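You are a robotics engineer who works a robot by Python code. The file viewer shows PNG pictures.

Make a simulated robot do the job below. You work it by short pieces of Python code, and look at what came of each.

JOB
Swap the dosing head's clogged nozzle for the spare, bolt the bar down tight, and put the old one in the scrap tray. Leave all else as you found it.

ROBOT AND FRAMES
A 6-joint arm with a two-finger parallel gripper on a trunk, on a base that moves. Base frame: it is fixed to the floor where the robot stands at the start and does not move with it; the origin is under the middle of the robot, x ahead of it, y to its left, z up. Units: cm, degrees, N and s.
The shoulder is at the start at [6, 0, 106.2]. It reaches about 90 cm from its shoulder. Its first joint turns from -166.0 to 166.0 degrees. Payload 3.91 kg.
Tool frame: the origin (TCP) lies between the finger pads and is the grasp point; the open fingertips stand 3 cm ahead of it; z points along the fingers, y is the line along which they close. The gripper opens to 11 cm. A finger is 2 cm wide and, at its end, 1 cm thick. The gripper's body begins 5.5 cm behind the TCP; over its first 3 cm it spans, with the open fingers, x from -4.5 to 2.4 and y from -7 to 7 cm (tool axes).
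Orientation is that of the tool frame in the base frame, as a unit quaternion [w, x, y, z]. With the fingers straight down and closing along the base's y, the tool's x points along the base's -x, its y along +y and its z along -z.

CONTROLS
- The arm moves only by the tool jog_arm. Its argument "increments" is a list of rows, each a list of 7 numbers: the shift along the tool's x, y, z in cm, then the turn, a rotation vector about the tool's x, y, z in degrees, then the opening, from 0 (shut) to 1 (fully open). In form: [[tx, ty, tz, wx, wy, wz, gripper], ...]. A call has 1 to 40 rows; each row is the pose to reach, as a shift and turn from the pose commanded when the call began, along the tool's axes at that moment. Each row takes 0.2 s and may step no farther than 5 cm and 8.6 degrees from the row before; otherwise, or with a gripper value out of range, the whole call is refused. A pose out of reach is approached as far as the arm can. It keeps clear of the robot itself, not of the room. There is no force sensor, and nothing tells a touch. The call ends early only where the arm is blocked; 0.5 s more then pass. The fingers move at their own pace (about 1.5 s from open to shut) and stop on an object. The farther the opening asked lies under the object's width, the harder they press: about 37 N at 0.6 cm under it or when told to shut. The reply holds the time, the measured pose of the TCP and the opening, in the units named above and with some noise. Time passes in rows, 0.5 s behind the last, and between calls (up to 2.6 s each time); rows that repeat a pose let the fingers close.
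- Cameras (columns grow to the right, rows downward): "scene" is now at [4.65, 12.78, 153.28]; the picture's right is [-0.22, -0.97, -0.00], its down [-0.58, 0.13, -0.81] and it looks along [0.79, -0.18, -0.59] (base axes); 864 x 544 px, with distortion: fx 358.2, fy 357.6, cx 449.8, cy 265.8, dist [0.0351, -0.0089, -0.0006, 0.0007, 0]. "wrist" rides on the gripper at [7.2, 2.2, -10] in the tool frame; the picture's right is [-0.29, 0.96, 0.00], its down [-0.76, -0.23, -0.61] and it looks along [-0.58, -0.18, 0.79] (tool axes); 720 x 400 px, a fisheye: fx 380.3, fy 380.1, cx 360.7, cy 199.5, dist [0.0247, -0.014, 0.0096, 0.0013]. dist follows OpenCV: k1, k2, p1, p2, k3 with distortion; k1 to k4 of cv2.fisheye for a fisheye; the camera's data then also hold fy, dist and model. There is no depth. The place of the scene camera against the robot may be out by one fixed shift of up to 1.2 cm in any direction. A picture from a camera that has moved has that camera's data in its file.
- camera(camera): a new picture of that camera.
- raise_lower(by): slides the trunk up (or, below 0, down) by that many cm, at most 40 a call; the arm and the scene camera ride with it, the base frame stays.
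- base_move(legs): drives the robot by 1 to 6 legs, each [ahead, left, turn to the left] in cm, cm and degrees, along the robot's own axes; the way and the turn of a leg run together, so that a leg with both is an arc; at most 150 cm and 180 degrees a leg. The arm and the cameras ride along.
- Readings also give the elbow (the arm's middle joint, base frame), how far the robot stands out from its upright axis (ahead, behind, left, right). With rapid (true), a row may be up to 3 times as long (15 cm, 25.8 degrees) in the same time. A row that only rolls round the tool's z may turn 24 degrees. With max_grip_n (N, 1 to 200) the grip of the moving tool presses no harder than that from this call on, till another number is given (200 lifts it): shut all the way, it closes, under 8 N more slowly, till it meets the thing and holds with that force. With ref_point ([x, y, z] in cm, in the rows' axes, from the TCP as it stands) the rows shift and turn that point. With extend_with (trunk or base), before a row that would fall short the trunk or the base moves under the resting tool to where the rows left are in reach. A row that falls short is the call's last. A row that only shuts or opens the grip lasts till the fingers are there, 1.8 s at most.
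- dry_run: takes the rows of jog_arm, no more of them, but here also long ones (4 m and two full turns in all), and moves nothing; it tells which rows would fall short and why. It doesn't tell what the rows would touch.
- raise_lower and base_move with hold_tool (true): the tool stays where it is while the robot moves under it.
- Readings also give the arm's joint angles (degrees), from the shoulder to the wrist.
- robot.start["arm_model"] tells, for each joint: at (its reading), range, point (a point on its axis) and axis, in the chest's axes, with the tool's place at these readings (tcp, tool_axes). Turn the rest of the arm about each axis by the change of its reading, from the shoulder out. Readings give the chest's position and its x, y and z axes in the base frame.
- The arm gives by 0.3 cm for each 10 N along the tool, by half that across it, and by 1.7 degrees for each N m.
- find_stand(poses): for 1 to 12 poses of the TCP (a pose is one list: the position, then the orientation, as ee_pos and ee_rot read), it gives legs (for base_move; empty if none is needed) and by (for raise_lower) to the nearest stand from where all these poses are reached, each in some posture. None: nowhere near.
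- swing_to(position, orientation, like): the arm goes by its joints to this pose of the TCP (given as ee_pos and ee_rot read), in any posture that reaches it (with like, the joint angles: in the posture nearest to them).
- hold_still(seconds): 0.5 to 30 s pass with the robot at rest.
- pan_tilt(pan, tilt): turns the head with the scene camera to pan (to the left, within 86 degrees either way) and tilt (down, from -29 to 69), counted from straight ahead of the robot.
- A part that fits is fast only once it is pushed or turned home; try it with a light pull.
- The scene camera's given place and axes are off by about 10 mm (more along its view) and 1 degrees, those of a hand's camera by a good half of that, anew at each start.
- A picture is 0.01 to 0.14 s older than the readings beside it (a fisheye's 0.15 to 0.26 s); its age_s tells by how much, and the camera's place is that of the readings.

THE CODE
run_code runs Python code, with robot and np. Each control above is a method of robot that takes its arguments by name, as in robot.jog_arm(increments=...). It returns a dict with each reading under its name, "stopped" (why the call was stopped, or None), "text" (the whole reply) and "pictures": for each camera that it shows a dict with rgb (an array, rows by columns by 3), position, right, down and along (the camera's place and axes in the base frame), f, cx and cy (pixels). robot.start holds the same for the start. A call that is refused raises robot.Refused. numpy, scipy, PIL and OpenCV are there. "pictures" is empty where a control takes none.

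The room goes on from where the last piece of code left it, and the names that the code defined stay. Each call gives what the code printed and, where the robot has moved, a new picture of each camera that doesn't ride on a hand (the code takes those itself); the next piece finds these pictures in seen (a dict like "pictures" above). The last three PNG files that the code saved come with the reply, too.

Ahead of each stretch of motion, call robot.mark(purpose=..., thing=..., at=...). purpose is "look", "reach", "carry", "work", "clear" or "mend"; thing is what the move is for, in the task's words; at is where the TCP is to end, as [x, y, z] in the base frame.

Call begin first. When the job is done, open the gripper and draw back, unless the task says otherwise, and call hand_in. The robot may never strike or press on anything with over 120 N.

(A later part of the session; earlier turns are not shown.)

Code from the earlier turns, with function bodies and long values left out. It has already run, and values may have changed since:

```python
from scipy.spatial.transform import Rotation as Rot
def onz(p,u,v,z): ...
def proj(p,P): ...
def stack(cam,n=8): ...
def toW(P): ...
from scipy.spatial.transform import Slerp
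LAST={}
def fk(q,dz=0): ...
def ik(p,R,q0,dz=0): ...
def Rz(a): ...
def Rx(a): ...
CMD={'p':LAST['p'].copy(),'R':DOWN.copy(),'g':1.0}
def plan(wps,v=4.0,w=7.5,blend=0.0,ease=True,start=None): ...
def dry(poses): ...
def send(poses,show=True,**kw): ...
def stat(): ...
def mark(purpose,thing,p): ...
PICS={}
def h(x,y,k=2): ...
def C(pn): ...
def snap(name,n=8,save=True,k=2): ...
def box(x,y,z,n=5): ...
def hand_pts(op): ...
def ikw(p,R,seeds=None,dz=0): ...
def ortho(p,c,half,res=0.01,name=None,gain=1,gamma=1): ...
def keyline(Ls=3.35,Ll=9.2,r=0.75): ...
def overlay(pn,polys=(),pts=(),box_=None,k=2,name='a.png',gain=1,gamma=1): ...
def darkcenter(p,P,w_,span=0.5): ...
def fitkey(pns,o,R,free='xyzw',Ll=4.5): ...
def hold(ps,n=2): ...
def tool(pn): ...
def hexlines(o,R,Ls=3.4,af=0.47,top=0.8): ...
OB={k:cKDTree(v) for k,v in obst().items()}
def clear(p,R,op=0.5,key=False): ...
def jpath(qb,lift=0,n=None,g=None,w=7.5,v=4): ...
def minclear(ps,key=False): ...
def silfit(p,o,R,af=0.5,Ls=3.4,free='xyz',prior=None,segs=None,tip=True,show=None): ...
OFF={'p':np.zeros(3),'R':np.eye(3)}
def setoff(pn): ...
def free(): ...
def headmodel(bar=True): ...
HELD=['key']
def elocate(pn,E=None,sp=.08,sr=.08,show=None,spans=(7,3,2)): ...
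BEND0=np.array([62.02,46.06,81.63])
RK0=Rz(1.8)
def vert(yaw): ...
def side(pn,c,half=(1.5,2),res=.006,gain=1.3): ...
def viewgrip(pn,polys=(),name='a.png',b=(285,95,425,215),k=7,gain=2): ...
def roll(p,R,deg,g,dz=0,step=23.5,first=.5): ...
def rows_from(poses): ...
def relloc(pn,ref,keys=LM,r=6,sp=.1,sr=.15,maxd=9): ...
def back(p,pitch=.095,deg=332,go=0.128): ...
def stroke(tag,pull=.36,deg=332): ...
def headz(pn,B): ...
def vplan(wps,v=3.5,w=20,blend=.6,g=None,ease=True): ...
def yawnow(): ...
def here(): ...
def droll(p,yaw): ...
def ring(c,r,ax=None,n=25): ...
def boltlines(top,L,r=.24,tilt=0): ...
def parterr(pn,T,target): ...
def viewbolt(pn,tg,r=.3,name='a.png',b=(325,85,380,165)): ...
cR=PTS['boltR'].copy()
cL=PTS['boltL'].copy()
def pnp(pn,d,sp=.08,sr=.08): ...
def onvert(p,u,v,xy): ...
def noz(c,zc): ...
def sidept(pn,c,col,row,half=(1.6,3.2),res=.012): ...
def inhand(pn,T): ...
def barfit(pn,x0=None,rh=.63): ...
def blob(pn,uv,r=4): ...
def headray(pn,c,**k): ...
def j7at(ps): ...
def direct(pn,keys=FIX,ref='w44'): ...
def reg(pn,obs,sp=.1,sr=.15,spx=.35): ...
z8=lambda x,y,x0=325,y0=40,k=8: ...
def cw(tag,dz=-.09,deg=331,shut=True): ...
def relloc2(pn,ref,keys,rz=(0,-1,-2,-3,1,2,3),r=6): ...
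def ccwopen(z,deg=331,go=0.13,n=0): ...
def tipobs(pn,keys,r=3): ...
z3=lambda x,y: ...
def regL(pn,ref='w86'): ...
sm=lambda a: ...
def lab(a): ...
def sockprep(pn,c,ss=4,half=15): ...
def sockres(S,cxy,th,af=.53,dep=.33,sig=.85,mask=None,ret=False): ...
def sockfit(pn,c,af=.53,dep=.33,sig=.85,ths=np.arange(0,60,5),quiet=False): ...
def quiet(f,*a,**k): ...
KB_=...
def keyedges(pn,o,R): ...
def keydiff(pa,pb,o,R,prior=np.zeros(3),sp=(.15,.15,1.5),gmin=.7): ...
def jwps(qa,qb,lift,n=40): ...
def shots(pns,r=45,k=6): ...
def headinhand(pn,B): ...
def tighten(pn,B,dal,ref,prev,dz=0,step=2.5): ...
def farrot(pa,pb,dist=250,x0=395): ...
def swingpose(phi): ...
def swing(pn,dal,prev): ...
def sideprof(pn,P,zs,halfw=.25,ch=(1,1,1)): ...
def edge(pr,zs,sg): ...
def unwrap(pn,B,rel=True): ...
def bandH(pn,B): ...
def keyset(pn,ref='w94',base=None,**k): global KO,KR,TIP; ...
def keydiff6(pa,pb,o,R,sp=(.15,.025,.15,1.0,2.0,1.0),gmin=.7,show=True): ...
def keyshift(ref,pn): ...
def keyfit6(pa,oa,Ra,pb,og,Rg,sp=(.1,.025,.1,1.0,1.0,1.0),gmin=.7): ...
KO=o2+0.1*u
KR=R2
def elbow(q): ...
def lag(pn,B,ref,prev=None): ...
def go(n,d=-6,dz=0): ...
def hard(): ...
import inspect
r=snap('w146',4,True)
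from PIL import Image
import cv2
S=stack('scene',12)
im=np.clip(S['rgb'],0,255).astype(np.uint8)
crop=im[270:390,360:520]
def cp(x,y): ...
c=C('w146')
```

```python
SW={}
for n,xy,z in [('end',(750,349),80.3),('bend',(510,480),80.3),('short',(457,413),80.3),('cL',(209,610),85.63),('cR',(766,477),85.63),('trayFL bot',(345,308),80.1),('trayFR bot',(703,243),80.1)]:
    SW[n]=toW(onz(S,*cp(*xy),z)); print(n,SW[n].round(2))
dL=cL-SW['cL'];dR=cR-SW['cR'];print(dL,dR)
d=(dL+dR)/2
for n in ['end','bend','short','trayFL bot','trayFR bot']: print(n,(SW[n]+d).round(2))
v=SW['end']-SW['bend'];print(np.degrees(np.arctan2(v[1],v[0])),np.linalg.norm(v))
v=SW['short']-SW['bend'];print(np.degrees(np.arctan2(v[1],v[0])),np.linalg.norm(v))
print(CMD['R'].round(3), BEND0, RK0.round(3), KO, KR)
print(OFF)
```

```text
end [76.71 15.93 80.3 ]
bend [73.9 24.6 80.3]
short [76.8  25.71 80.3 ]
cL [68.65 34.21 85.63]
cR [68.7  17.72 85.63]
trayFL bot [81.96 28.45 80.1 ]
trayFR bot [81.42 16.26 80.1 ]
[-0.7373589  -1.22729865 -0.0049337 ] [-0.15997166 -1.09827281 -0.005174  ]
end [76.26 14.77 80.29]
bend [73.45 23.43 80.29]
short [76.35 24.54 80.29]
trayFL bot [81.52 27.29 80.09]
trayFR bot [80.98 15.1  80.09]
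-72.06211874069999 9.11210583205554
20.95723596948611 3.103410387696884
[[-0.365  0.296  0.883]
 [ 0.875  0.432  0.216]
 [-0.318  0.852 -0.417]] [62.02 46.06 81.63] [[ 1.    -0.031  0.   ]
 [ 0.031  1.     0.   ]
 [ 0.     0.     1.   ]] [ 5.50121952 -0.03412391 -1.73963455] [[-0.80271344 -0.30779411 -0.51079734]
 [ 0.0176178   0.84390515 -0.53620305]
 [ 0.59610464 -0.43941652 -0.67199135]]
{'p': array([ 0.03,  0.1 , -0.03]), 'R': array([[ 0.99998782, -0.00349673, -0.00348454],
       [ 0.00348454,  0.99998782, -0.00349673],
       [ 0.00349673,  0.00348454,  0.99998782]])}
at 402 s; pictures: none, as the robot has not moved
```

```python
for pn in ['w5','w6','w7','w8','w9','w10','w11','w12','w84','w85','w86','w87','w88','w89','w90','w91','w92','w93','w94','w95']:
    if pn in PICS:
        p,R=tool(pn); print(pn,p.round(2),'x',R[:,0].round(2),'y',R[:,1].round(2),'z',R[:,2].round(2))
am=robot.start['arm_model']
print({k:(v if k!='joints' else None) for k,v in am.items()})
for j in am.get('joints',[]): print(j)
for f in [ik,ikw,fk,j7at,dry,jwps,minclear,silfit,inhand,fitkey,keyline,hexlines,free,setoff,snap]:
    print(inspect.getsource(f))
print(KB_)
```

```text
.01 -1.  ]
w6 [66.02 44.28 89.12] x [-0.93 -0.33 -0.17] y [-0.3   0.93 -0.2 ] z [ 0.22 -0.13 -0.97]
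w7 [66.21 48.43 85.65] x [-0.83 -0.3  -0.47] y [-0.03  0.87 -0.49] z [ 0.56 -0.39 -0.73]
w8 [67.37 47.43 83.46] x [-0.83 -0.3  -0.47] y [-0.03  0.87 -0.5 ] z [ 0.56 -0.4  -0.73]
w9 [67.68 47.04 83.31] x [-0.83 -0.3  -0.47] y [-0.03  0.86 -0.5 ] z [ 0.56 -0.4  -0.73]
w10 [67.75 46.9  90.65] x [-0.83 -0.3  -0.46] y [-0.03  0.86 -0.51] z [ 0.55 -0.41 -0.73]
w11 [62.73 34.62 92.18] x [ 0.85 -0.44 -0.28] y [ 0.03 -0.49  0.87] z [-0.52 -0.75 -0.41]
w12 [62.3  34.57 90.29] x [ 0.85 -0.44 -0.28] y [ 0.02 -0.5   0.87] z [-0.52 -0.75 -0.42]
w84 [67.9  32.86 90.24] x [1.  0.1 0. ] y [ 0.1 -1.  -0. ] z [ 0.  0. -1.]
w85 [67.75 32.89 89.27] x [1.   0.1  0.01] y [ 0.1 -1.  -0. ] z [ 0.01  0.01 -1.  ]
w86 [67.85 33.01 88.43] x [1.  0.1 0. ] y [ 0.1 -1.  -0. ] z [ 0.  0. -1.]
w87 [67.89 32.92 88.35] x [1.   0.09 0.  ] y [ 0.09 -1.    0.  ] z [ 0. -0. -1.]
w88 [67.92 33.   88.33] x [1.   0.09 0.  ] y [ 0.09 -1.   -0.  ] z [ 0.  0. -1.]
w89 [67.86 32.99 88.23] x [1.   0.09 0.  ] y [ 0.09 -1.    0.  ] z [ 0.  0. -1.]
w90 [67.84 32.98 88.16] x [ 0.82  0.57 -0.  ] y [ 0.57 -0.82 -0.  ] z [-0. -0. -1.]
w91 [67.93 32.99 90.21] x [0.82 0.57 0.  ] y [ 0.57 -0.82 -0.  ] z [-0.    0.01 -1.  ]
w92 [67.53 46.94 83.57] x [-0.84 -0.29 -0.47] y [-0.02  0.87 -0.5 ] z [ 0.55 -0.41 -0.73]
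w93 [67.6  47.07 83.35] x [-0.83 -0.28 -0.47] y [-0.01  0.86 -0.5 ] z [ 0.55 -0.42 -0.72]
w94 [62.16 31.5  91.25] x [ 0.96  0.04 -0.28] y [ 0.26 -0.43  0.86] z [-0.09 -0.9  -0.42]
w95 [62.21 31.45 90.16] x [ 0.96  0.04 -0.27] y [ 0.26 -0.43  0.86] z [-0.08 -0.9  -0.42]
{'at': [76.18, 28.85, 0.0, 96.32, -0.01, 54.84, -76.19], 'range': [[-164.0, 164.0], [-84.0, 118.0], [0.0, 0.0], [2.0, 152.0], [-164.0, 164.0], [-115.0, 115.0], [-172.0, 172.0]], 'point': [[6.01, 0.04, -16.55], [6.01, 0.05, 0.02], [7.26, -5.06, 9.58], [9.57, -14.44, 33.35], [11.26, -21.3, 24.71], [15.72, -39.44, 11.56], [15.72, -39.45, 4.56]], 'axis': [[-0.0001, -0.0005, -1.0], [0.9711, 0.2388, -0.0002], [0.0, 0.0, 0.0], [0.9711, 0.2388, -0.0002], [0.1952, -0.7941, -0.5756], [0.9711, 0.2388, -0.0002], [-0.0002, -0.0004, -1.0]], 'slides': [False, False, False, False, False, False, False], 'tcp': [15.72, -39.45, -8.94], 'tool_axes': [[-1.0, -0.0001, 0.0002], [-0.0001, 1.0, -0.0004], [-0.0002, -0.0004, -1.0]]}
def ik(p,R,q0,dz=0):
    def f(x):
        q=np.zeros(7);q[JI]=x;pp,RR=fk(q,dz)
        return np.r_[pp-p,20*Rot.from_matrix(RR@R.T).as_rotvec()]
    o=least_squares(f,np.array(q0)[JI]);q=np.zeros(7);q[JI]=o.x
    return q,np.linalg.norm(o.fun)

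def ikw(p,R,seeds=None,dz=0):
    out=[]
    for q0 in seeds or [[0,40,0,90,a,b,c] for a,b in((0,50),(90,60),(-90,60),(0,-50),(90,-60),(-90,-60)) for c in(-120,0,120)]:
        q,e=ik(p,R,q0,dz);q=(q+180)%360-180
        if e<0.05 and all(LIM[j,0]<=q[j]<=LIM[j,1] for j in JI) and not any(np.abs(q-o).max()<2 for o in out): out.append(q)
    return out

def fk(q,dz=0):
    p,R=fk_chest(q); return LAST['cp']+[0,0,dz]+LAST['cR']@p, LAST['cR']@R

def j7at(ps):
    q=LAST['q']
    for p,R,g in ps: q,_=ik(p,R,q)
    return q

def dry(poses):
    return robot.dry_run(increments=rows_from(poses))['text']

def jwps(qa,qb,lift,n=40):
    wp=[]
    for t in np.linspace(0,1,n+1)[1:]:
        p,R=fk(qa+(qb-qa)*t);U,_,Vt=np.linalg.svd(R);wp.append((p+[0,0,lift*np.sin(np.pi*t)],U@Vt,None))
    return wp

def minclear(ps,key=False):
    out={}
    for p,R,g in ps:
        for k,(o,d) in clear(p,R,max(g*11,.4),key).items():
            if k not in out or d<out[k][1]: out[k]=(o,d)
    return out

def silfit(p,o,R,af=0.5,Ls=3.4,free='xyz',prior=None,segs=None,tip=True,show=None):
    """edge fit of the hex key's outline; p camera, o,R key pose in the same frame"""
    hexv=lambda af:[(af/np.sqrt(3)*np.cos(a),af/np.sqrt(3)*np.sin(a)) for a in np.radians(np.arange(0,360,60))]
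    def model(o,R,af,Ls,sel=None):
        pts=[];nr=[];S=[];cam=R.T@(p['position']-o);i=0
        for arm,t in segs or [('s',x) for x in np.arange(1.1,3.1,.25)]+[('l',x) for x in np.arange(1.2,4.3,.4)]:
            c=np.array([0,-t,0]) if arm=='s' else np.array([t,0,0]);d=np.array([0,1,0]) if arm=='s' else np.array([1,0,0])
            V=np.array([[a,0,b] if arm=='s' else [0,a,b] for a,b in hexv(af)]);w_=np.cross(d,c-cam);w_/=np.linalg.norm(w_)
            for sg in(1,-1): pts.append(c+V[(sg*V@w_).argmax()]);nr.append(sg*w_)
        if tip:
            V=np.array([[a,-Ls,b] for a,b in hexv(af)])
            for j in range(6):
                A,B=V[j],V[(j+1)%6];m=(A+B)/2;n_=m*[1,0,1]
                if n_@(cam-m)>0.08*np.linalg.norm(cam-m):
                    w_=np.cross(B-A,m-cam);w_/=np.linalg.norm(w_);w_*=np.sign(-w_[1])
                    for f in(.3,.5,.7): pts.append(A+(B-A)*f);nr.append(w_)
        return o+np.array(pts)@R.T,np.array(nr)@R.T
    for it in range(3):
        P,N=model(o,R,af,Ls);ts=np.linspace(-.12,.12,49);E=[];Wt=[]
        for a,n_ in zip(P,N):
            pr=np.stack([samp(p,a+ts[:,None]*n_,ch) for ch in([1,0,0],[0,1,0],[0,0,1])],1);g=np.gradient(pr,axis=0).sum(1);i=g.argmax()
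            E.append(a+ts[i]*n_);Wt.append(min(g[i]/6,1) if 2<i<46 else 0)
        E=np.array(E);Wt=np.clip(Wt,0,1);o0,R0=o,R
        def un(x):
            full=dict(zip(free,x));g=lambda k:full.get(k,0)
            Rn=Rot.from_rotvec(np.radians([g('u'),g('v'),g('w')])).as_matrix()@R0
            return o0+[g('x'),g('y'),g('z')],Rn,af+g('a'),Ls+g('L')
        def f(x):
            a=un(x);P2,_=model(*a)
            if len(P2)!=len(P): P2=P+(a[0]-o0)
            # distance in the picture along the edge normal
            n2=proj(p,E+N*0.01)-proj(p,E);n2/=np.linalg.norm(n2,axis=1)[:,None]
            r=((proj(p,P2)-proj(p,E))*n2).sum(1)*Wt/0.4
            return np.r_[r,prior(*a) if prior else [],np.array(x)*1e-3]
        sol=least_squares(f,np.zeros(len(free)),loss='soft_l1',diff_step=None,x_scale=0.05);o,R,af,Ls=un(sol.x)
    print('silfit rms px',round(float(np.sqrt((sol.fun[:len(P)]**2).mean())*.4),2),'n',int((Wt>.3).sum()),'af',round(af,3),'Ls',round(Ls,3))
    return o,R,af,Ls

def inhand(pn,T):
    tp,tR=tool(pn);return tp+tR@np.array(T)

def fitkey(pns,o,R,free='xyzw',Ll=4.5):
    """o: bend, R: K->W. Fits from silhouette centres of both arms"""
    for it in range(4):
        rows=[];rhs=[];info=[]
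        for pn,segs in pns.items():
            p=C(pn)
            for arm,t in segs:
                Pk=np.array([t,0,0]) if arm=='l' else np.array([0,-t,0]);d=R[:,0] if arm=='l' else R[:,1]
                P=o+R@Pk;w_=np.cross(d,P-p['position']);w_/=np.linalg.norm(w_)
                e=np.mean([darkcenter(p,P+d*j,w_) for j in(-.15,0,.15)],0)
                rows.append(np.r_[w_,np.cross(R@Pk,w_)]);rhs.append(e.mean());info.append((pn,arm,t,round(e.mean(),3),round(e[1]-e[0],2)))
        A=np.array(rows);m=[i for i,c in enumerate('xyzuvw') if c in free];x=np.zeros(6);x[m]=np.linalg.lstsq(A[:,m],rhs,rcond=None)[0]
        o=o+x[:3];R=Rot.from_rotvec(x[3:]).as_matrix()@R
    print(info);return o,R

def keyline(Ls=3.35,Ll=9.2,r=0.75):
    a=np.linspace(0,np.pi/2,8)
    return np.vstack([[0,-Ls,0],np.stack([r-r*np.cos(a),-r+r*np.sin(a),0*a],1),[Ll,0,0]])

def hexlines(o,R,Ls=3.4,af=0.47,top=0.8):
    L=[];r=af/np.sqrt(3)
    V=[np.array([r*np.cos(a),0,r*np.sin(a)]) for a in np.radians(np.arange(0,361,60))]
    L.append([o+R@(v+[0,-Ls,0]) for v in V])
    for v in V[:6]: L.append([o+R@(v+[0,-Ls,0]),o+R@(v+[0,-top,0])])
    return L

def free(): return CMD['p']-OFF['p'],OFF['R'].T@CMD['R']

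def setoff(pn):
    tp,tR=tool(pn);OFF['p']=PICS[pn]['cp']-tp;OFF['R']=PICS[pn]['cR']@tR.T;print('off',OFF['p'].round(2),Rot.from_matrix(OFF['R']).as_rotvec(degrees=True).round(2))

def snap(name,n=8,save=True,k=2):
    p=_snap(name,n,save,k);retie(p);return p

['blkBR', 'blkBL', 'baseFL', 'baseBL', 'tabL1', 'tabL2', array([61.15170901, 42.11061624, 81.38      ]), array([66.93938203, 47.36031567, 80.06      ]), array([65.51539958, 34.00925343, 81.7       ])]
at 402 s; pictures: none, as the robot has not moved
```

```python
print('shoulder',LAST['cp'].round(1), 'OB',{k:(t.data.min(0).round(1),t.data.max(0).round(1)) for k,t in OB.items()})
def mirror(az): return Rz(az)@np.diag([1,-1,-1.])
def handK(e1,sig,cam,dtip=1.95,xo=0.0):
    """hand pose in the key frame; fingertip edge crosses the short arm's axis dtip from the bend"""
    s=np.array([0,-1.,0]);a=np.radians(30*sig);y=np.array([np.cos(a),0,np.sin(a)]);n=np.array([-np.sin(a),0,np.cos(a)])
    e=np.radians(e1);z=-s*np.cos(e)+n*np.sin(e);up=-(s*np.sin(e)+n*np.cos(e))
    x=up*cam;y=np.cross(z,x)
    return s*dtip+up*xo-3*z,np.stack([x,y,z],1)
def tclear(p,R,op):
    out={}
    for hk,v in hand_pts(op).items():
        P=p+v@R.T;dx=np.clip(55.2-P[:,0],0,None);dz=P[:,2]-80.06
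        d={k:t.query(P)[0].min() for k,t in OB.items() if k!='block'};d['table']=np.where(dx>0,np.hypot(dx,np.clip(dz,0,None)),dz).min()
        k=min(d,key=d.get);out[hk]=(k,round(float(d[k]),1))
    return out
for yaw,p in [(104.7,(74.45,19.5,83.1)),(-75.3,(74.45,19.5,83.1)),(270,(63,46,84.5)),(90,(63,46,84.5))]:
    print(yaw,[q.round().tolist() for q in ikw(np.array(p),vert(yaw))])
for dl in(0,20):
  for e1 in (15,25):
    for sig in(1,-1):
      for cam in(1,-1):
        hp,hR=handK(e1,sig,cam,xo=.3);Rk=mirror(90+dl);o=np.array([63,43,81.62]);p=o+Rk@hp;R=Rk@hR
        print('pick',dl,e1,sig,cam,R[:,2].round(2),[q.round().astype(int).tolist() for q in ikw(p,R)],tclear(p,R,1.2))
for tau in(50,60):
    for sig in(1,-1):
      for cam in(1,-1):
        hp,hR=handK(20,sig,cam,xo=.3);Rk=RK0@Rx(-tau);o=BEND0+[0,0,.05];p=o+Rk@hp;R=Rk@hR
        print('place',tau,sig,cam,R[:,2].round(2),[q.round().astype(int).tolist() for q in ikw(p,R)],tclear(p,R,2.5))
```

```text
shoulder [ 21.7  18.2 113.6] OB {'noz': (array([68.1, 19.2, 85. ]), array([68.5, 30.4, 87.3])), 'base': (array([65.4, 15.2, 80. ]), array([71.2, 34.4, 83.3])), 'card': (array([ 62.5, -50. ,  80. ]), array([ 72., -10., 107.])), 'white': (array([76., 54., 80.]), array([84., 62., 91.])), 'bar': (array([66.5, 15.3, 84.4]), array([70. , 34.4, 85.1])), 'block': (array([61.2, 41.9, 80.1]), array([67.3, 47.3, 81.4]))}
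104.7 [[-2.0, 62.0, 0.0, 84.0, 0.0, 33.0, -103.0]]
-75.3 [[-2.0, 62.0, 0.0, 85.0, 0.0, 33.0, 77.0]]
270 [[-38.0, 59.0, 0.0, 89.0, -0.0, 32.0, 128.0]]
90 [[-38.0, 59.0, 0.0, 89.0, -0.0, 32.0, -52.0]]
pick 0 15 1 1 [ 0.97 -0.13 -0.22] [[-69, 84, 0, 101, -104, 78, -26], [-69, 84, 0, 101, 76, -78, 154]] {'fing': ('table', 0.2), 'body': ('table', 2.2), 'back': ('table', 5.2), 'cam': ('table', 9.4)}
pick 0 15 1 -1 [ 0.97 -0.13 -0.22] [[-69, 84, 0, 101, 76, -78, -26], [-69, 84, 0, 101, -104, 78, 154]] {'fing': ('table', 0.2), 'body': ('table', 2.3), 'back': ('table', 5.2), 'cam': ('table', 6.5)}
pick 0 15 -1 1 [ 0.97  0.13 -0.22] [[-64, 87, 0, 109, 54, -86, -136], [-64, 87, 0, 109, -126, 86, 44]] {'fing': ('table', 0.2), 'body': ('table', 2.2), 'back': ('table', 5.2), 'cam': ('table', 7.5)}
pick 0 15 -1 -1 [ 0.97  0.13 -0.22] [[-64, 87, 0, 109, -126, 86, -136], [-64, 87, 0, 109, 54, -86, 44]] {'fing': ('table', 0.2), 'body': ('table', 2.3), 'back': ('table', 5.2), 'cam': ('table', 6.5)}
pick 0 25 1 1 [ 0.91 -0.21 -0.37] [[-68, 78, 0, 101, -99, 69, -33], [-68, 78, 0, 101, 81, -69, 147]] {'fing': ('table', 0.2), 'body': ('table', 2.2), 'back': ('table', 5.1), 'cam': ('table', 10.2)}
pick 0 25 1 -1 [ 0.91 -0.21 -0.37] [[-68, 78, 0, 101, 81, -69, -33], [-68, 78, 0, 101, -99, 69, 147]] {'fing': ('table', 0.2), 'body': ('table', 2.2), 'back': ('table', 5.1), 'cam': ('table', 6.6)}
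pick 0 25 -1 1 [ 0.91  0.21 -0.37] [[-59, 82, 0, 115, 42, -81, -136], [-59, 82, 0, 115, -138, 81, 44]] {'fing': ('table', 0.2), 'body': ('table', 2.2), 'back': ('table', 5.1), 'cam': ('table', 8.1)}
pick 0 25 -1 -1 [ 0.91  0.21 -0.37] [[-59, 82, 0, 115, 42, -81, 44], [-59, 82, 0, 115, -138, 81, -136]] {'fing': ('table', 0.2), 'body': ('table', 2.2), 'back': ('table', 5.1), 'cam': ('table', 6.9)}
pick 20 15 1 1 [ 0.95  0.21 -0.22] [[-60, 88, 0, 111, -134, 90, -17], [-60, 88, 0, 111, 46, -90, 163]] {'fing': ('table', 0.2), 'body': ('table', 2.1), 'back': ('table', 4.9), 'cam': ('table', 9.7)}
pick 20 15 1 -1 [ 0.95  0.21 -0.22] [[-60, 88, 0, 111, 46, -90, -17], [-60, 88, 0, 111, -134, 90, 163]] {'fing': ('table', 0.2), 'body': ('table', 2.9), 'back': ('table', 5.1), 'cam': ('table', 5.4)}
pick 20 15 -1 1 [ 0.86  0.45 -0.22] [[-45, 91, 0, 115, 17, -102, -141], [-45, 91, 0, 115, -162, 102, 39]] {'fing': ('table', 0.2), 'body': ('table', -1.4), 'back': ('table', 2.0), 'cam': ('table', 6.4)}
pick 20 15 -1 -1 [ 0.86  0.45 -0.22] [[-45, 91, 0, 115, -163, 102, -141], [-45, 91, 0, 115, 17, -102, 39]] {'fing': ('table', 0.2), 'body': ('table', -1.1), 'back': ('table', 2.0), 'cam': ('table', 5.9)}
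pick 20 25 1 1 [ 0.92  0.11 -0.37] [[-62, 81, 0, 113, -129, 77, -21], [-62, 81, 0, 113, 51, -77, 159]] {'fing': ('table', 0.2), 'body': ('table', 3.2), 'back': ('table', 6.1), 'cam': ('table', 10.5)}
pick 20 25 1 -1 [ 0.92  0.11 -0.37] [[-62, 81, 0, 113, 51, -77, -21], [-62, 81, 0, 113, -129, 77, 159]] {'fing': ('table', 0.2), 'body': ('table', 3.6), 'back': ('table', 6.2), 'cam': ('table', 6.2)}
pick 20 25 -1 1 [ 0.78  0.51 -0.37] [[-39, 85, 0, 119, 5, -93, -145]] {'fing': ('table', 0.2), 'body': ('table', -0.8), 'back': ('table', 2.1), 'cam': ('table', 7.7)}
pick 20 25 -1 -1 [ 0.78  0.51 -0.37] [[-39, 85, 0, 119, 5, -93, 35]] {'fing': ('table', 0.2), 'body': ('table', -0.5), 'back': ('table', 2.1), 'cam': ('table', 6.0)}
place 50 1 1 [-0.2   0.83 -0.53] [[-11, 71, 0, 93, -103, -60, -4]] {'fing': ('table', 1.4), 'body': ('bar', 2.0), 'back': ('bar', 1.0), 'cam': ('table', 0.0)}
place 50 1 -1 [-0.2   0.83 -0.53] [[-11, 71, 0, 93, 77, 60, -4]] {'fing': ('table', 1.4), 'body': ('bar', 0.1), 'back': ('bar', 0.7), 'cam': ('bar', 9.5)}
place 50 -1 1 [ 0.14  0.84 -0.53] [[-13, 70, 0, 108, 111, 57, -155], [-13, 70, 0, 108, -69, -57, 25]] {'fing': ('table', 1.4), 'body': ('bar', 0.1), 'back': ('base', 1.1), 'cam': ('table', 1.4)}
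place 50 -1 -1 [ 0.14  0.84 -0.53] [[-13, 70, 0, 108, -69, -57, -155], [-13, 70, 0, 108, 111, 57, 25]] {'fing': ('table', 1.4), 'body': ('bar', 0.2), 'back': ('base', 1.1), 'cam': ('bar', 6.6)}
place 60 1 1 [-0.19  0.72 -0.67] [[-14, 65, 0, 95, -107, -51, 6]] {'fing': ('table', 1.8), 'body': ('bar', 3.9), 'back': ('bar', 2.9), 'cam': ('bar', 0.1)}
place 60 1 -1 [-0.19  0.72 -0.67] [[-14, 65, 0, 95, 73, 51, 6]] {'fing': ('table', 1.8), 'body': ('bar', 1.9), 'back': ('bar', 2.6), 'cam': ('bar', 11.4)}
place 60 -1 1 [ 0.15  0.73 -0.67] [[-17, 64, 0, 110, 113, 45, -152], [-17, 64, 0, 110, -67, -45, 28]] {'fing': ('table', 1.8), 'body': ('bar', 0.8), 'back': ('bar', 2.3), 'cam': ('table', 4.0)}
place 60 -1 -1 [ 0.15  0.73 -0.67] [[-17, 64, 0, 110, -67, -45, -152], [-17, 64, 0, 110, 113, 45, 28]] {'fing': ('table', 1.8), 'body': ('bar', 0.9), 'back': ('bar', 2.4), 'cam': ('bar', 8.7)}
at 402 s; pictures: none, as the robot has not moved
```

```python
from scipy.spatial import cKDTree
OB['tray']=cKDTree(box((81.6,91.8),(14.8,27.6),(80.1,82.8),14))
AZ1=-75.3;u1=np.array([np.cos(np.radians(AZ1)),np.sin(np.radians(AZ1)),0]);B1=np.array([73.44,23.35,80.3])
G1=B1+u1*3.7;print(G1)
for az in(1.8,-6,-12):
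  for tau in(55,60,65):
    hp,hR=handK(15,1,1,1.9,.35);Rk=Rz(az)@Rx(-tau);o=BEND0+[0,0,.05];p=o+Rk@hp;R=Rk@hR
    print(az,tau,R[:,2].round(2),tclear(p,R,2.5))
Rv=OFF['R']@vert(AZ1)
pH=np.array([G1[0]+.3,G1[1],93.0])+OFF['p']
qa,_=ik(CMD['p'],CMD['R'],LAST['q']);qb,_=ik(pH,Rv,[-2,55,0,85,0,40,77]);print(qa.round(),qb.round())
wp=jwps(qa,qb,1.0)
for p,R,_ in wp[::4]: print(p.round(1),R[:,2].round(2),clear(p,R,1))
```

```text
[74.37890439 19.77110931 80.3       ]
1.8 55 [-0.15  0.73 -0.66] {'fing': ('table', 1.6), 'body': ('bar', 3.8), 'back': ('bar', 2.8), 'cam': ('base', 0.1)}
1.8 60 [-0.15  0.67 -0.72] {'fing': ('table', 1.8), 'body': ('bar', 4.7), 'back': ('bar', 3.8), 'cam': ('noz', 0.1)}
1.8 65 [-0.15  0.61 -0.78] {'fing': ('table', 2.1), 'body': ('bar', 5.5), 'back': ('bar', 4.8), 'cam': ('noz', 0.3)}
-6 55 [-0.05  0.75 -0.66] {'fing': ('table', 1.6), 'body': ('bar', 4.2), 'back': ('bar', 3.3), 'cam': ('bar', 0.2)}
-6 60 [-0.06  0.69 -0.72] {'fing': ('table', 1.8), 'body': ('bar', 5.1), 'back': ('bar', 4.3), 'cam': ('bar', 0.5)}
-6 65 [-0.06  0.62 -0.78] {'fing': ('table', 2.1), 'body': ('bar', 5.8), 'back': ('bar', 5.2), 'cam': ('noz', 1.2)}
-12 55 [ 0.03  0.75 -0.66] {'fing': ('table', 1.6), 'body': ('bar', 4.4), 'back': ('bar', 3.7), 'cam': ('base', 0.9)}
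-12 60 [ 0.01  0.69 -0.72] {'fing': ('table', 1.8), 'body': ('bar', 5.2), 'back': ('bar', 4.5), 'cam': ('bar', 1.6)}
-12 65 [ 0.    0.62 -0.78] {'fing': ('table', 2.1), 'body': ('bar', 5.9), 'back': ('bar', 5.4), 'cam': ('bar', 2.1)}
[  21.   62.    0.  117.  145.   64. -110.] [-2. 49.  0. 86.  0. 44. 77.]
[72.6 13.9 91.7] [ 0.87  0.28 -0.41] {'fing': ('bar', 4.7), 'body': ('bar', 4.8), 'back': ('bar', 7.0), 'cam': ('noz', 8.7)}
[73.  18.7 92.7] [ 0.77  0.49 -0.41] {'fing': ('noz', 4.4), 'body': ('bar', 3.7), 'back': ('bar', 6.1), 'cam': ('noz', 10.0)}
[72.2 22.7 93.3] [ 0.62  0.65 -0.43] {'fing': ('noz', 4.8), 'body': ('noz', 3.5), 'back': ('bar', 5.5), 'cam': ('noz', 11.6)}
[70.9 25.6 93.4] [ 0.44  0.75 -0.48] {'fing': ('noz', 4.3), 'body': ('noz', 2.6), 'back': ('bar', 5.3), 'cam': ('noz', 12.9)}
[69.4 27.2 93.1] [ 0.26  0.79 -0.56] {'fing': ('noz', 3.2), 'body': ('noz', 3.2), 'back': ('noz', 5.7), 'cam': ('noz', 13.8)}
[68.1 27.5 92.5] [ 0.09  0.75 -0.66] {'fing': ('noz', 2.2), 'body': ('noz', 4.3), 'back': ('noz', 6.6), 'cam': ('noz', 14.1)}
[67.6 26.8 91.8] [-0.03  0.65 -0.76] {'fing': ('noz', 1.6), 'body': ('noz', 5.2), 'back': ('noz', 7.7), 'cam': ('noz', 14.1)}
[68.  25.2 91.3] [-0.11  0.5  -0.86] {'fing': ('noz', 1.4), 'body': ('noz', 6.2), 'back': ('noz', 9.1), 'cam': ('noz', 13.8)}
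[69.6 23.3 91.2] [-0.12  0.32 -0.94] {'fing': ('noz', 1.0), 'body': ('noz', 8.0), 'back': ('noz', 11.0), 'cam': ('noz', 13.6)}
[72.2 21.2 91.9] [-0.07  0.14 -0.99] {'fing': ('noz', 2.6), 'body': ('noz', 10.0), 'back': ('noz', 13.0), 'cam': ('noz', 14.0)}
at 402 s; pictures: none, as the robot has not moved
```

```python
def jline(qa,qb,pa,pb,lift=0,n=40,g0=None,g1=None):
    wp=jwps(qa,qb,0,n);out=[]
    for i,(p,R,_) in enumerate(wp):
        t=(i+1)/n;out.append((pa+(pb-pa)*t+[0,0,lift*np.sin(np.pi*t)],R,None if g1 is None else g0+(g1-g0)*t))
    return out
pH=np.array([G1[0]+.35,G1[1],90.5])+OFF['p']
qb,_=ik(pH,Rv,[-2,55,0,85,0,40,77])
wp=jline(qa,qb,CMD['p'],pH,2.0,40,0,.15);wp[-1]=(pH,Rv,.15)
wp.append((np.array([G1[0]+.1,G1[1],85.6])+OFF['p'],Rv,.15,1.8))
ps=plan(wp,v=3,w=6.5,blend=.8)
print(len(ps),minclear(ps))
q=LAST['q'];Q=[]
for p,R,g in ps: q,e=ik(p,R,q);Q.append(q)
Q=np.array(Q);print(Q[::2].round());print(np.abs(np.diff(Q,axis=0)).max(0).round(1))
print(dry(ps))
```

```text
26 {'fing': ('base', 1.6), 'body': ('noz', 3.8), 'back': ('noz', 6.7), 'cam': ('noz', 7.9)}
[[  21.   61.    0.  117.  143.   64. -108.]
 [  25.   61.    0.  113.  128.   62.  -94.]
 [  27.   60.    0.  108.  110.   60.  -75.]
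 [  28.   59.    0.  102.   93.   60.  -56.]
 [  27.   59.    0.   96.   78.   62.  -36.]
 [  24.   59.    0.   90.   64.   63.  -17.]
 [  20.   58.    0.   85.   52.   65.    0.]
 [  16.   57.    0.   81.   41.   64.   17.]
 [  11.   56.    0.   80.   30.   61.   32.]
 [   6.   54.    0.   81.   19.   55.   48.]
 [   1.   53.    0.   84.    8.   46.   66.]
 [  -2.   54.    0.   86.    0.   39.   77.]
 [  -2.   58.    0.   86.    0.   36.   77.]]
[ 2.6  2.2  0.   3.2  8.9  5.  10. ]
every row is in reach
at 402 s; pictures: scene
```

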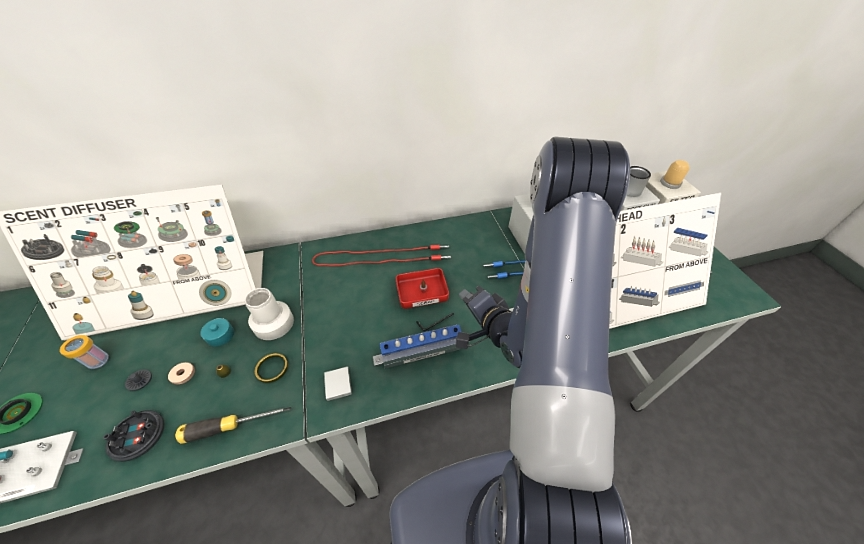

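```python
def wristgap(ps):
    W=np.array([p-20.5*R[:,2] for p,R,g in ps]);card=box((62,78),(-12,-9.5),(80,107),25)
    d=cKDTree(card).query(W)[0];return W[d.argmin()].round(1),d.min().round(1)
def qs(ps,q=None):
    q=LAST['q'] if q is None else q;Q=[q]
    for p,R,g in ps: q,e=ik(p,R,q);Q.append(q)
    return np.array(Q)
print(wristgap(ps))
# half way between the direct turn and the joint turn
sl=Slerp([0,1],Rot.from_matrix([CMD['R'],Rv]));print('direct angle',np.degrees(Rot.from_matrix(CMD['R'].T@Rv).magnitude()))
for mix in(0,.5):
    wp=jline(qa,qb,CMD['p'],pH,2.0,40,0,.15);w2=[]
    for i,(p,R,g) in enumerate(wp):
        Rd=sl((i+1)/40).as_matrix();w2.append((p,Rd@Rot.from_rotvec(mix*Rot.from_matrix(Rd.T@R).as_rotvec()).as_matrix(),g))
    w2[-1]=(pH,Rv,.15);w2.append((np.array([G1[0]+.1,G1[1],85.6])+OFF['p'],Rv,.15,1.8))
    p2=plan(w2,v=3,w=5.5,blend=.8);Q=qs(p2);print(mix,len(p2),wristgap(p2),minclear(p2));print(Q[::2].round());print(np.abs(np.diff(Q,axis=0)).max(0).round(1))
    if mix==.5: psm=p2
    else: ps0=p2
```

```text
(array([ 66.4,  -0.4, 104. ]), np.float64(9.1))
direct angle 67.66219787701327
0 18 (array([ 54.4,   8.4, 100.4]), np.float64(19.4)) {'fing': ('base', 1.6), 'body': ('noz', 3.8), 'back': ('noz', 6.7), 'cam': ('noz', 7.9)}
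[[  20.   61.    0.  117.  145.   64. -110.]
 [  18.   58.    0.  118.  147.   57. -107.]
 [  13.   51.    0.  117.  150.   40. -100.]
 [   9.   46.    0.  114.  147.   23.  -90.]
 [   5.   44.    0.  109.  114.    8.  -51.]
 [   2.   45.    0.  103.   15.   13.   53.]
 [  -0.   48.    0.   95.    3.   27.   70.]
 [  -2.   53.    0.   87.    0.   40.   76.]
 [  -2.   57.    0.   86.    0.   37.   77.]
 [  -2.   59.    0.   86.    0.   36.   77.]]
[ 2.5  3.7  0.   4.3 67.   8.7 69.6]
0.5 21 (array([ 61.6,   5.5, 106.8]), np.float64(15.0)) {'fing': ('base', 1.6), 'body': ('noz', 3.8), 'back': ('noz', 6.7), 'cam': ('noz', 7.9)}
[[  20.   61.    0.  117.  145.   64. -110.]
 [  21.   60.    0.  116.  139.   60. -102.]
 [  22.   56.    0.  113.  124.   51.  -85.]
 [  21.   52.    0.  109.  107.   43.  -63.]
 [  19.   50.    0.  105.   87.   38.  -37.]
 [  16.   48.    0.  100.   64.   36.  -10.]
 [  11.   48.    0.   95.   43.   37.   17.]
 [   7.   49.    0.   91.   24.   39.   41.]
 [   1.   51.    0.   87.    9.   41.   63.]
 [  -2.   54.    0.   86.    0.   39.   77.]
 [  -2.   58.    0.   86.    0.   36.   77.]]
[ 2.7  2.3  0.   2.5 11.3  4.5 13.9]
at 402 s; pictures: none, as the robot has not moved
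```

```python
mark('mend','fallen hex key',[G1[0],G1[1],83.1])
r=send(hold(psm,2))
snap('w147',6)
elocate('w147',show='e147.png');print(tool('w147')[0].round(2),tool('w147')[1].round(3))
```

```text
t 406.7 p [74.51 20.07 85.5 ] dp [ 0.01  0.2  -0.07] dR [-0.2   0.2   0.17] grip 1.65 q [-2.5 58.7  0.  85.4  0.1 35.8 77.2]
Traceback (most recent call last):
  File "code225", line 3, in <module>
    snap('w147',6)
    ~~~~^^^^^^^^^^
  File "code17", line 10, in snap
    p=_snap(name,n,save,k);retie(p);return p
  File "code9", line 58, in snap
    if save: crop(p['rgb'],0,0,720,400,k,name+'.png')
             ~~~~^^^^^^^^^^^^^^^^^^^^^^^^^^^^^^^^^^^^
TypeError: 'numpy.ndarray' object is not callable
at 407 s; pictures: scene
```

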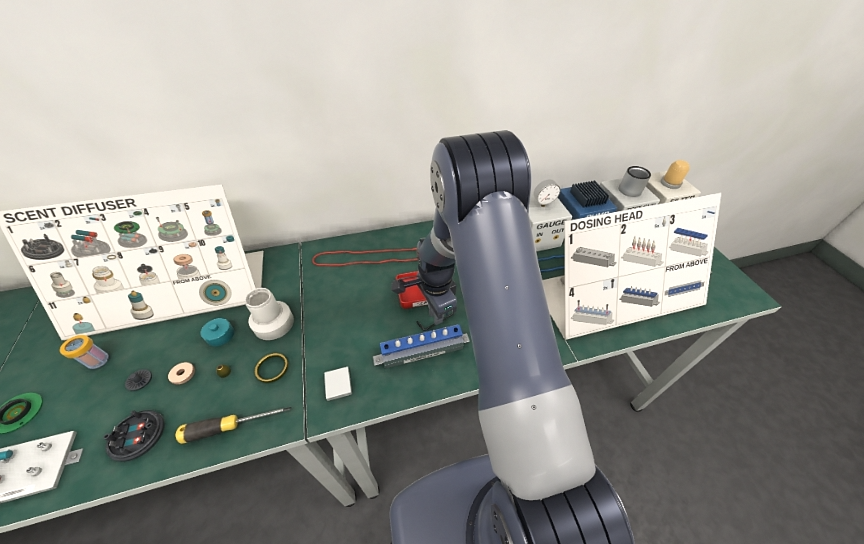

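```python
def crop(img,x0,y0,x1,y1,k,name):
    a=np.clip(img,0,255).astype(np.uint8)[int(y0):int(y1),int(x0):int(x1)]
    Image.fromarray(cv2.resize(a,None,fx=k,fy=k,interpolation=cv2.INTER_CUBIC)).save(name)
snap('w147',8)
elocate('w147',show='e147.png');print(tool('w147')[0].round(2),tool('w147')[1].round(3))
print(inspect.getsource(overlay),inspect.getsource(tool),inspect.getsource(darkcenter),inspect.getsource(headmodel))
```

```text
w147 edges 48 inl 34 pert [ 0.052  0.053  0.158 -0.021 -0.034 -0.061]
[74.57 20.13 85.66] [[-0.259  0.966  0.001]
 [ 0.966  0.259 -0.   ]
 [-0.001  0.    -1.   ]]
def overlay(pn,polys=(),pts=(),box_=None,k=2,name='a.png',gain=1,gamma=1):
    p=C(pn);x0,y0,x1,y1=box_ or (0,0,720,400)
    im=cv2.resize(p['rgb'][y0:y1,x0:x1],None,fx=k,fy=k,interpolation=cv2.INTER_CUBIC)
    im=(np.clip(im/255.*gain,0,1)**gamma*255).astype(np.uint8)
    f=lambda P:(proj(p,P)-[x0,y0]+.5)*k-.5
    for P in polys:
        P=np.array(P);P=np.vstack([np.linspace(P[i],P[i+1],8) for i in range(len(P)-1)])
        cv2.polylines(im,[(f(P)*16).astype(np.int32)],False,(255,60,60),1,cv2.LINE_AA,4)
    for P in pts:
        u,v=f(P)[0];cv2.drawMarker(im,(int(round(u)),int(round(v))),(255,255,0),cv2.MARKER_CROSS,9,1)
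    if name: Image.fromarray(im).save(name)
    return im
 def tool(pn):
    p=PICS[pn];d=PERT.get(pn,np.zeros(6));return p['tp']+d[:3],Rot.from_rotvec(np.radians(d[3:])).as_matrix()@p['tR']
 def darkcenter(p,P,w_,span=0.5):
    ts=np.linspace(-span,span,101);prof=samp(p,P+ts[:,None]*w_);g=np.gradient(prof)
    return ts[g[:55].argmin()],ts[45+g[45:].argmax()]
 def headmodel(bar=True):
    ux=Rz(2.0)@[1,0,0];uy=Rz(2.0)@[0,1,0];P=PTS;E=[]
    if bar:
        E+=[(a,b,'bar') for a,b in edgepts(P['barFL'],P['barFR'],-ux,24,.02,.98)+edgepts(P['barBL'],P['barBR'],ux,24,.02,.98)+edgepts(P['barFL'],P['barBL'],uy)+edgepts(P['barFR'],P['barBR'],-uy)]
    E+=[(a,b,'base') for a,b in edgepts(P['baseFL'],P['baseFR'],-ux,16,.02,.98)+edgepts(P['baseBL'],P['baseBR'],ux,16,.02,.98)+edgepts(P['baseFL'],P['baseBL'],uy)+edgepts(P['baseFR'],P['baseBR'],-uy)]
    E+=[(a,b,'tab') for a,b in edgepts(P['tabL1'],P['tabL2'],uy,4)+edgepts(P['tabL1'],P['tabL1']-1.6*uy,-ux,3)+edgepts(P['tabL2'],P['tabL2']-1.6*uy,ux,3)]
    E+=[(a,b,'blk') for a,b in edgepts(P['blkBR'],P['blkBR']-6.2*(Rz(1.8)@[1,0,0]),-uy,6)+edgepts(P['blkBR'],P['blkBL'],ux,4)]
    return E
at 407 s; pictures: w147.png, e147.png
```

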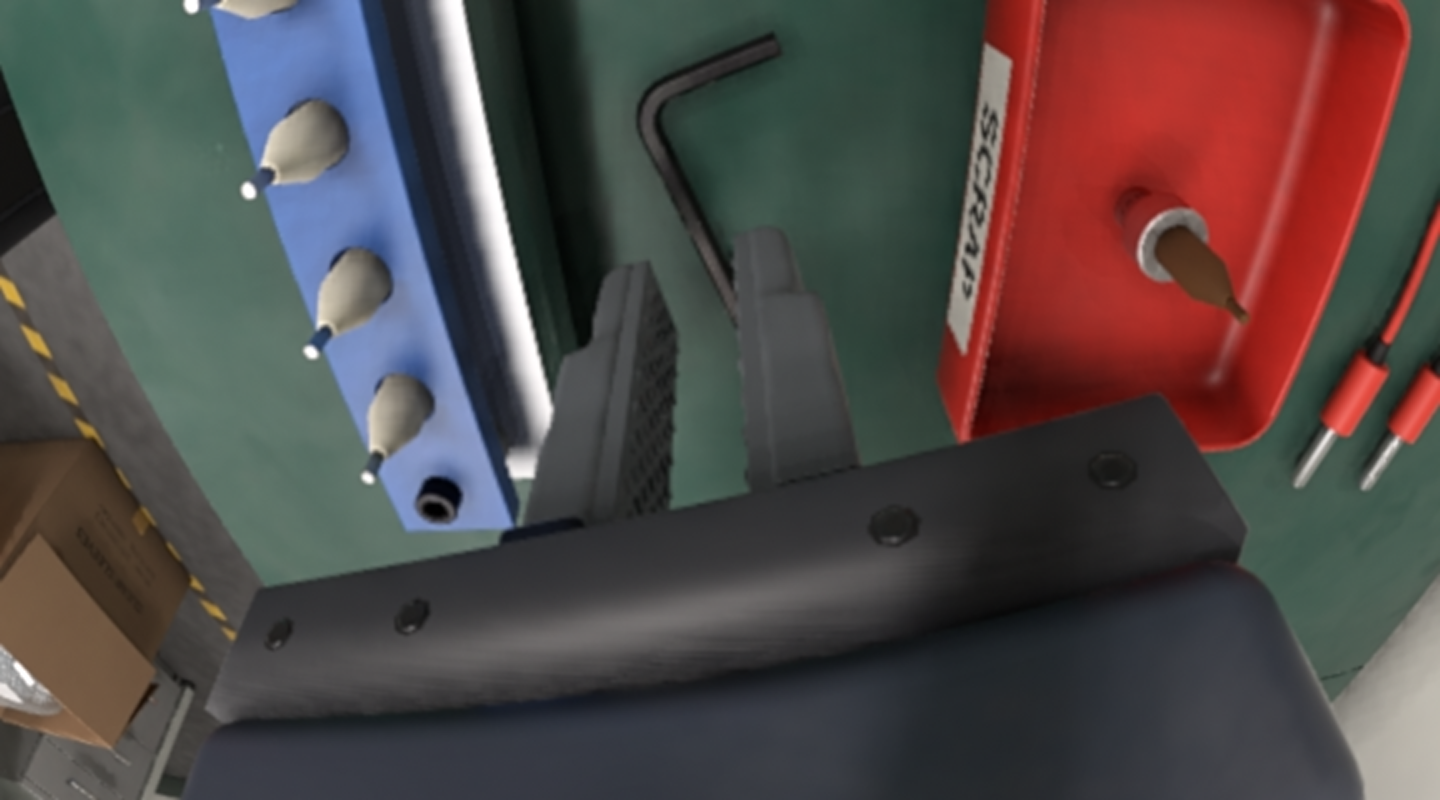

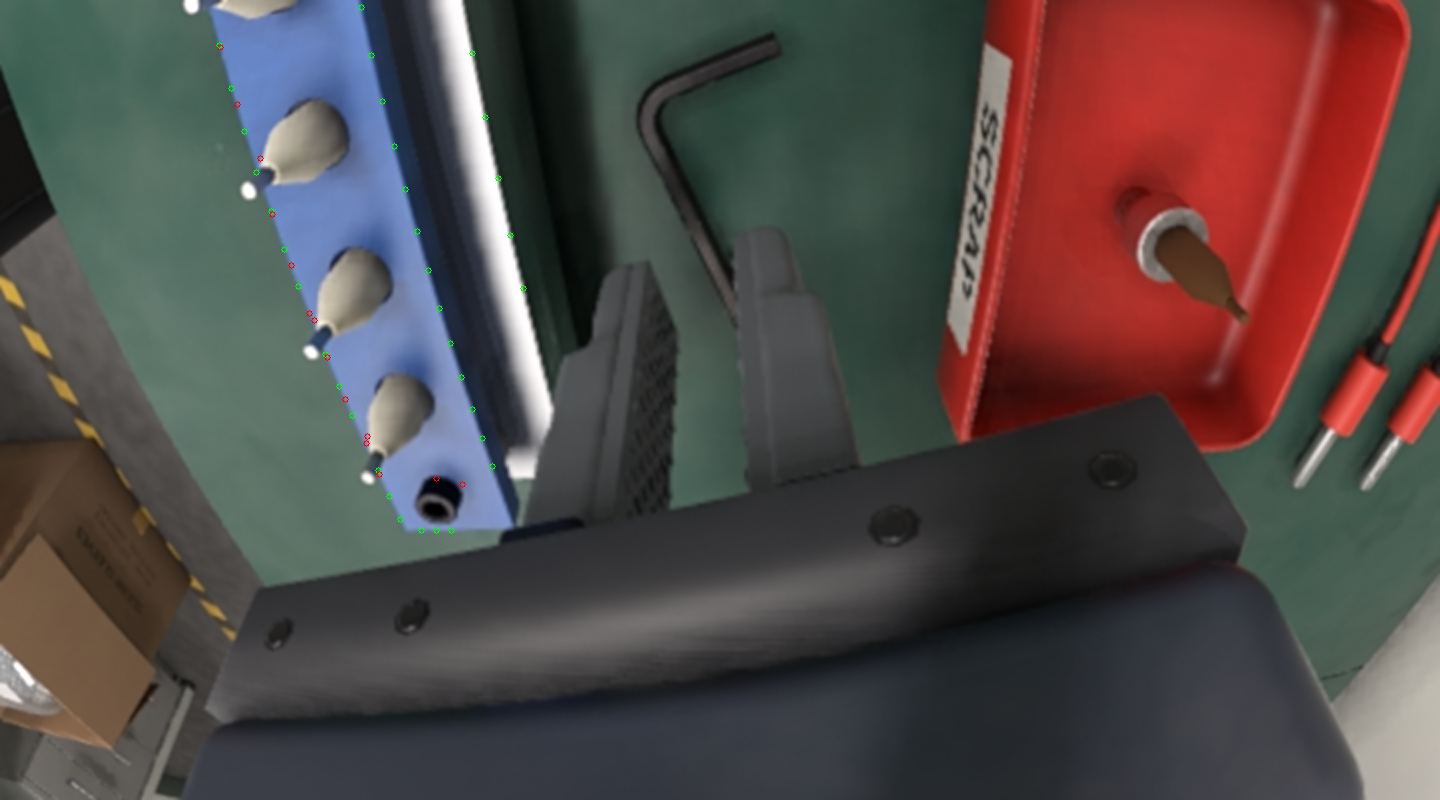

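```python
o1,R1=fitkey({'w147':[('l',t) for t in(1.2,2,2.8,3.6,4.4)]+[('s',t) for t in(1.3,2,2.7)]},B1.copy(),mirror(AZ1),free='xyw')
print(o1.round(2),np.degrees(np.arctan2(R1[1,0],R1[0,0])))
tp,tR=tool('w147')
tips=[[tp+tR@np.array(v) for v in [(-1,sg*.825,3),(1,sg*.825,3),(1,sg*1.825,3),(-1,sg*1.825,3),(-1,sg*.825,3)]] for sg in(1,-1)]
overlay('w147',[o1+keyline()@R1.T]+tips,[],(270,0,450,200),6,'a.png',1.5)
overlay('w146',[o1+keyline()@R1.T],[],(150,0,250,100),6,'b.png',1.5)
print('cmd-true',(CMD['p']-tp).round(2),Rot.from_matrix(CMD['R']@tR.T).as_rotvec(degrees=True).round(2))
```

```text
[('w147', 'l', 1.2, np.float64(0.01), np.float64(0.19)), ('w147', 'l', 2, np.float64(-0.063), np.float64(0.53)), ('w147', 'l', 2.8, np.float64(0.045), np.float64(0.54)), ('w147', 'l', 3.6, np.float64(-0.008), np.float64(0.24)), ('w147', 'l', 4.4, np.float64(0.01), np.float64(0.11)), ('w147', 's', 1.3, np.float64(-0.17), np.float64(0.53)), ('w147', 's', 2, np.float64(-0.103), np.float64(0.25)), ('w147', 's', 2.7, np.float64(-0.115), np.float64(0.13))]
[73.47 23.76 80.3 ] -76.53195829707798
cmd-true [-0.06 -0.25 -0.09] [ 0.22 -0.17 -0.11]
at 407 s; pictures: a.png, b.png
```

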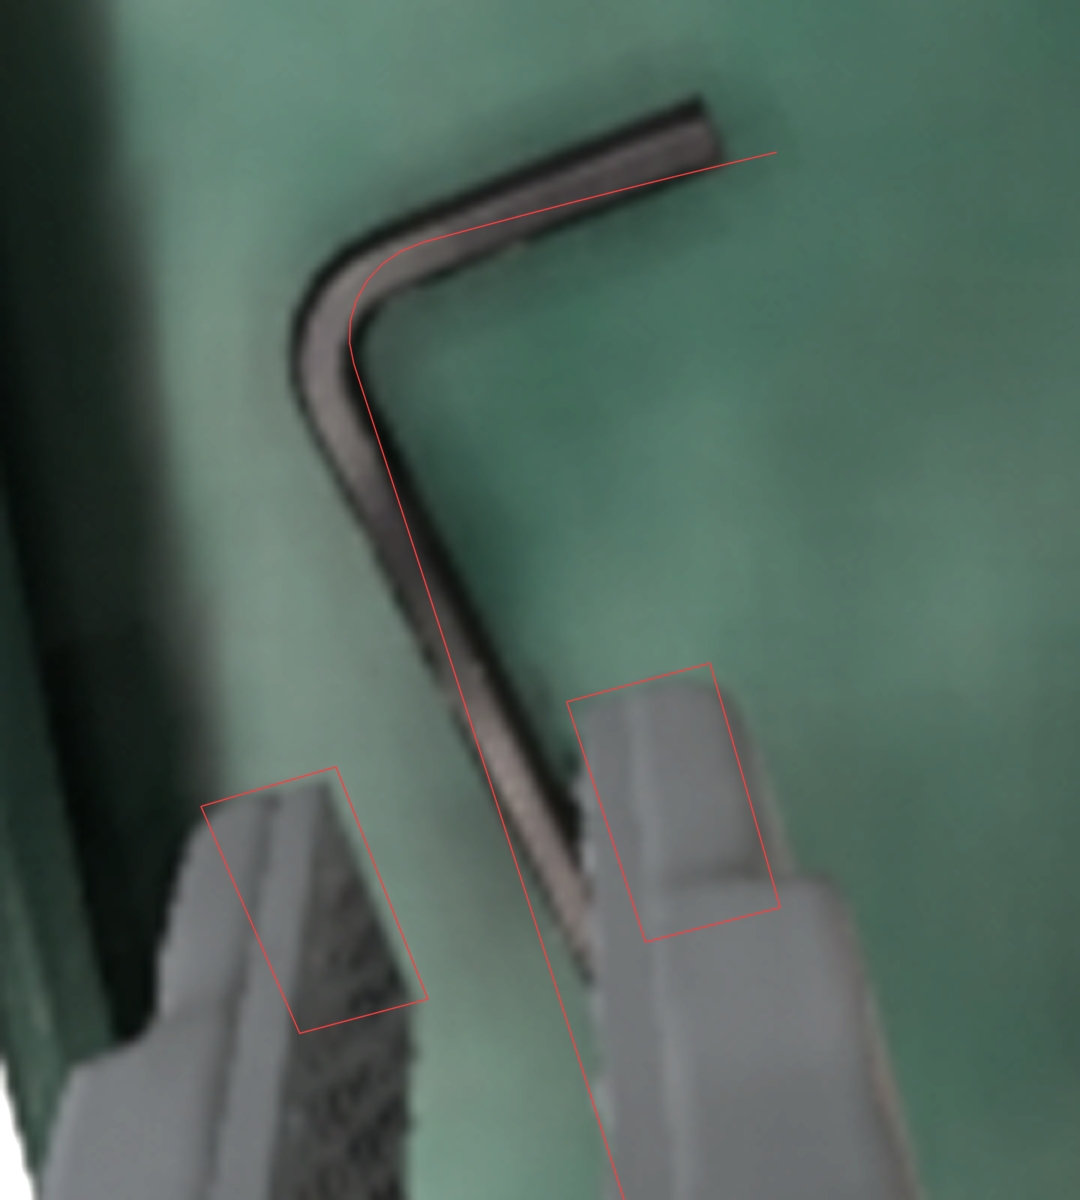

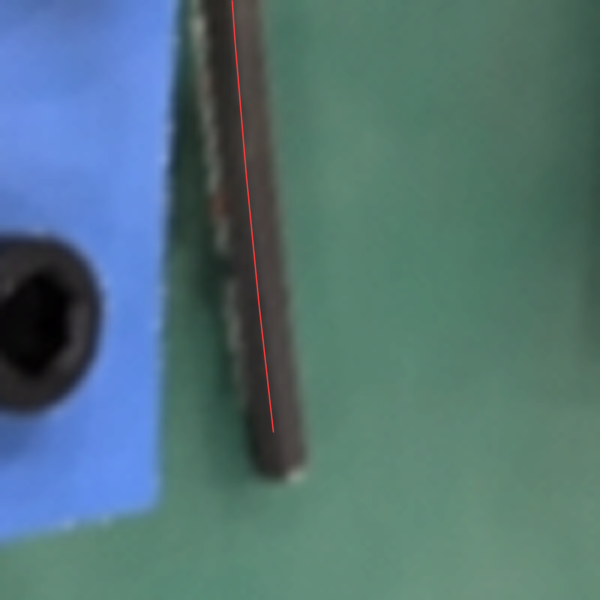

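```python
def z6(x,y,x0=270,y0=0,k=6): return (x0+(x+.5)/k-.5,y0+(y+.5)/k-.5)
cam=C('w147')
Lp=np.array([onz(cam,*z6(*xy),80.3) for xy in[(383,500),(433,600),(485,700),(535,800)]]);Sp=np.array([onz(cam,*z6(*xy),80.3) for xy in[(500,215),(650,154),(713,130)]])
print(Lp.round(2),Sp.round(2))
v1=Lp[-1]-Lp[0];v2=Sp[-1]-Sp[0];print(np.degrees(np.arctan2(v1[1],v1[0])),np.degrees(np.arctan2(v2[1],v2[0])))
AZ1=np.degrees(np.arctan2(v1[1],v1[0]));u1=Rz(AZ1)@[1,0,0];B1=Lp.mean(0)+u1*((Sp.mean(0)-Lp.mean(0))@u1);print(B1.round(2),'short',(Sp[-1]-B1)@(Rz(90)@u1),'end',(B1+9.2*u1).round(2))
overlay('w147',[B1+keyline()@mirror(AZ1).T]+tips,[],(270,0,450,200),6,'a.png',1.5)
overlay('w146',[B1+keyline()@mirror(AZ1).T],[],(150,0,250,100),6,'b.png',1.5)
print('in tool',((B1-tp)@tR).round(2),(u1@tR).round(3))
```

```text
[[73.8  21.93 80.3 ]
 [74.13 21.09 80.3 ]
 [74.49 20.21 80.3 ]
 [74.86 19.3  80.3 ]] [[74.76 24.11 80.3 ]
 [75.84 24.53 80.3 ]
 [76.28 24.7  80.3 ]]
-68.1006900937401 21.301333502009577
[73.18 23.46 80.3 ] short 3.3396752475572193 end [76.61 14.93 80.3 ]
in tool [ 3.59 -0.48  5.36] [-0.993  0.12   0.001]
at 407 s; pictures: a.png, b.png
```

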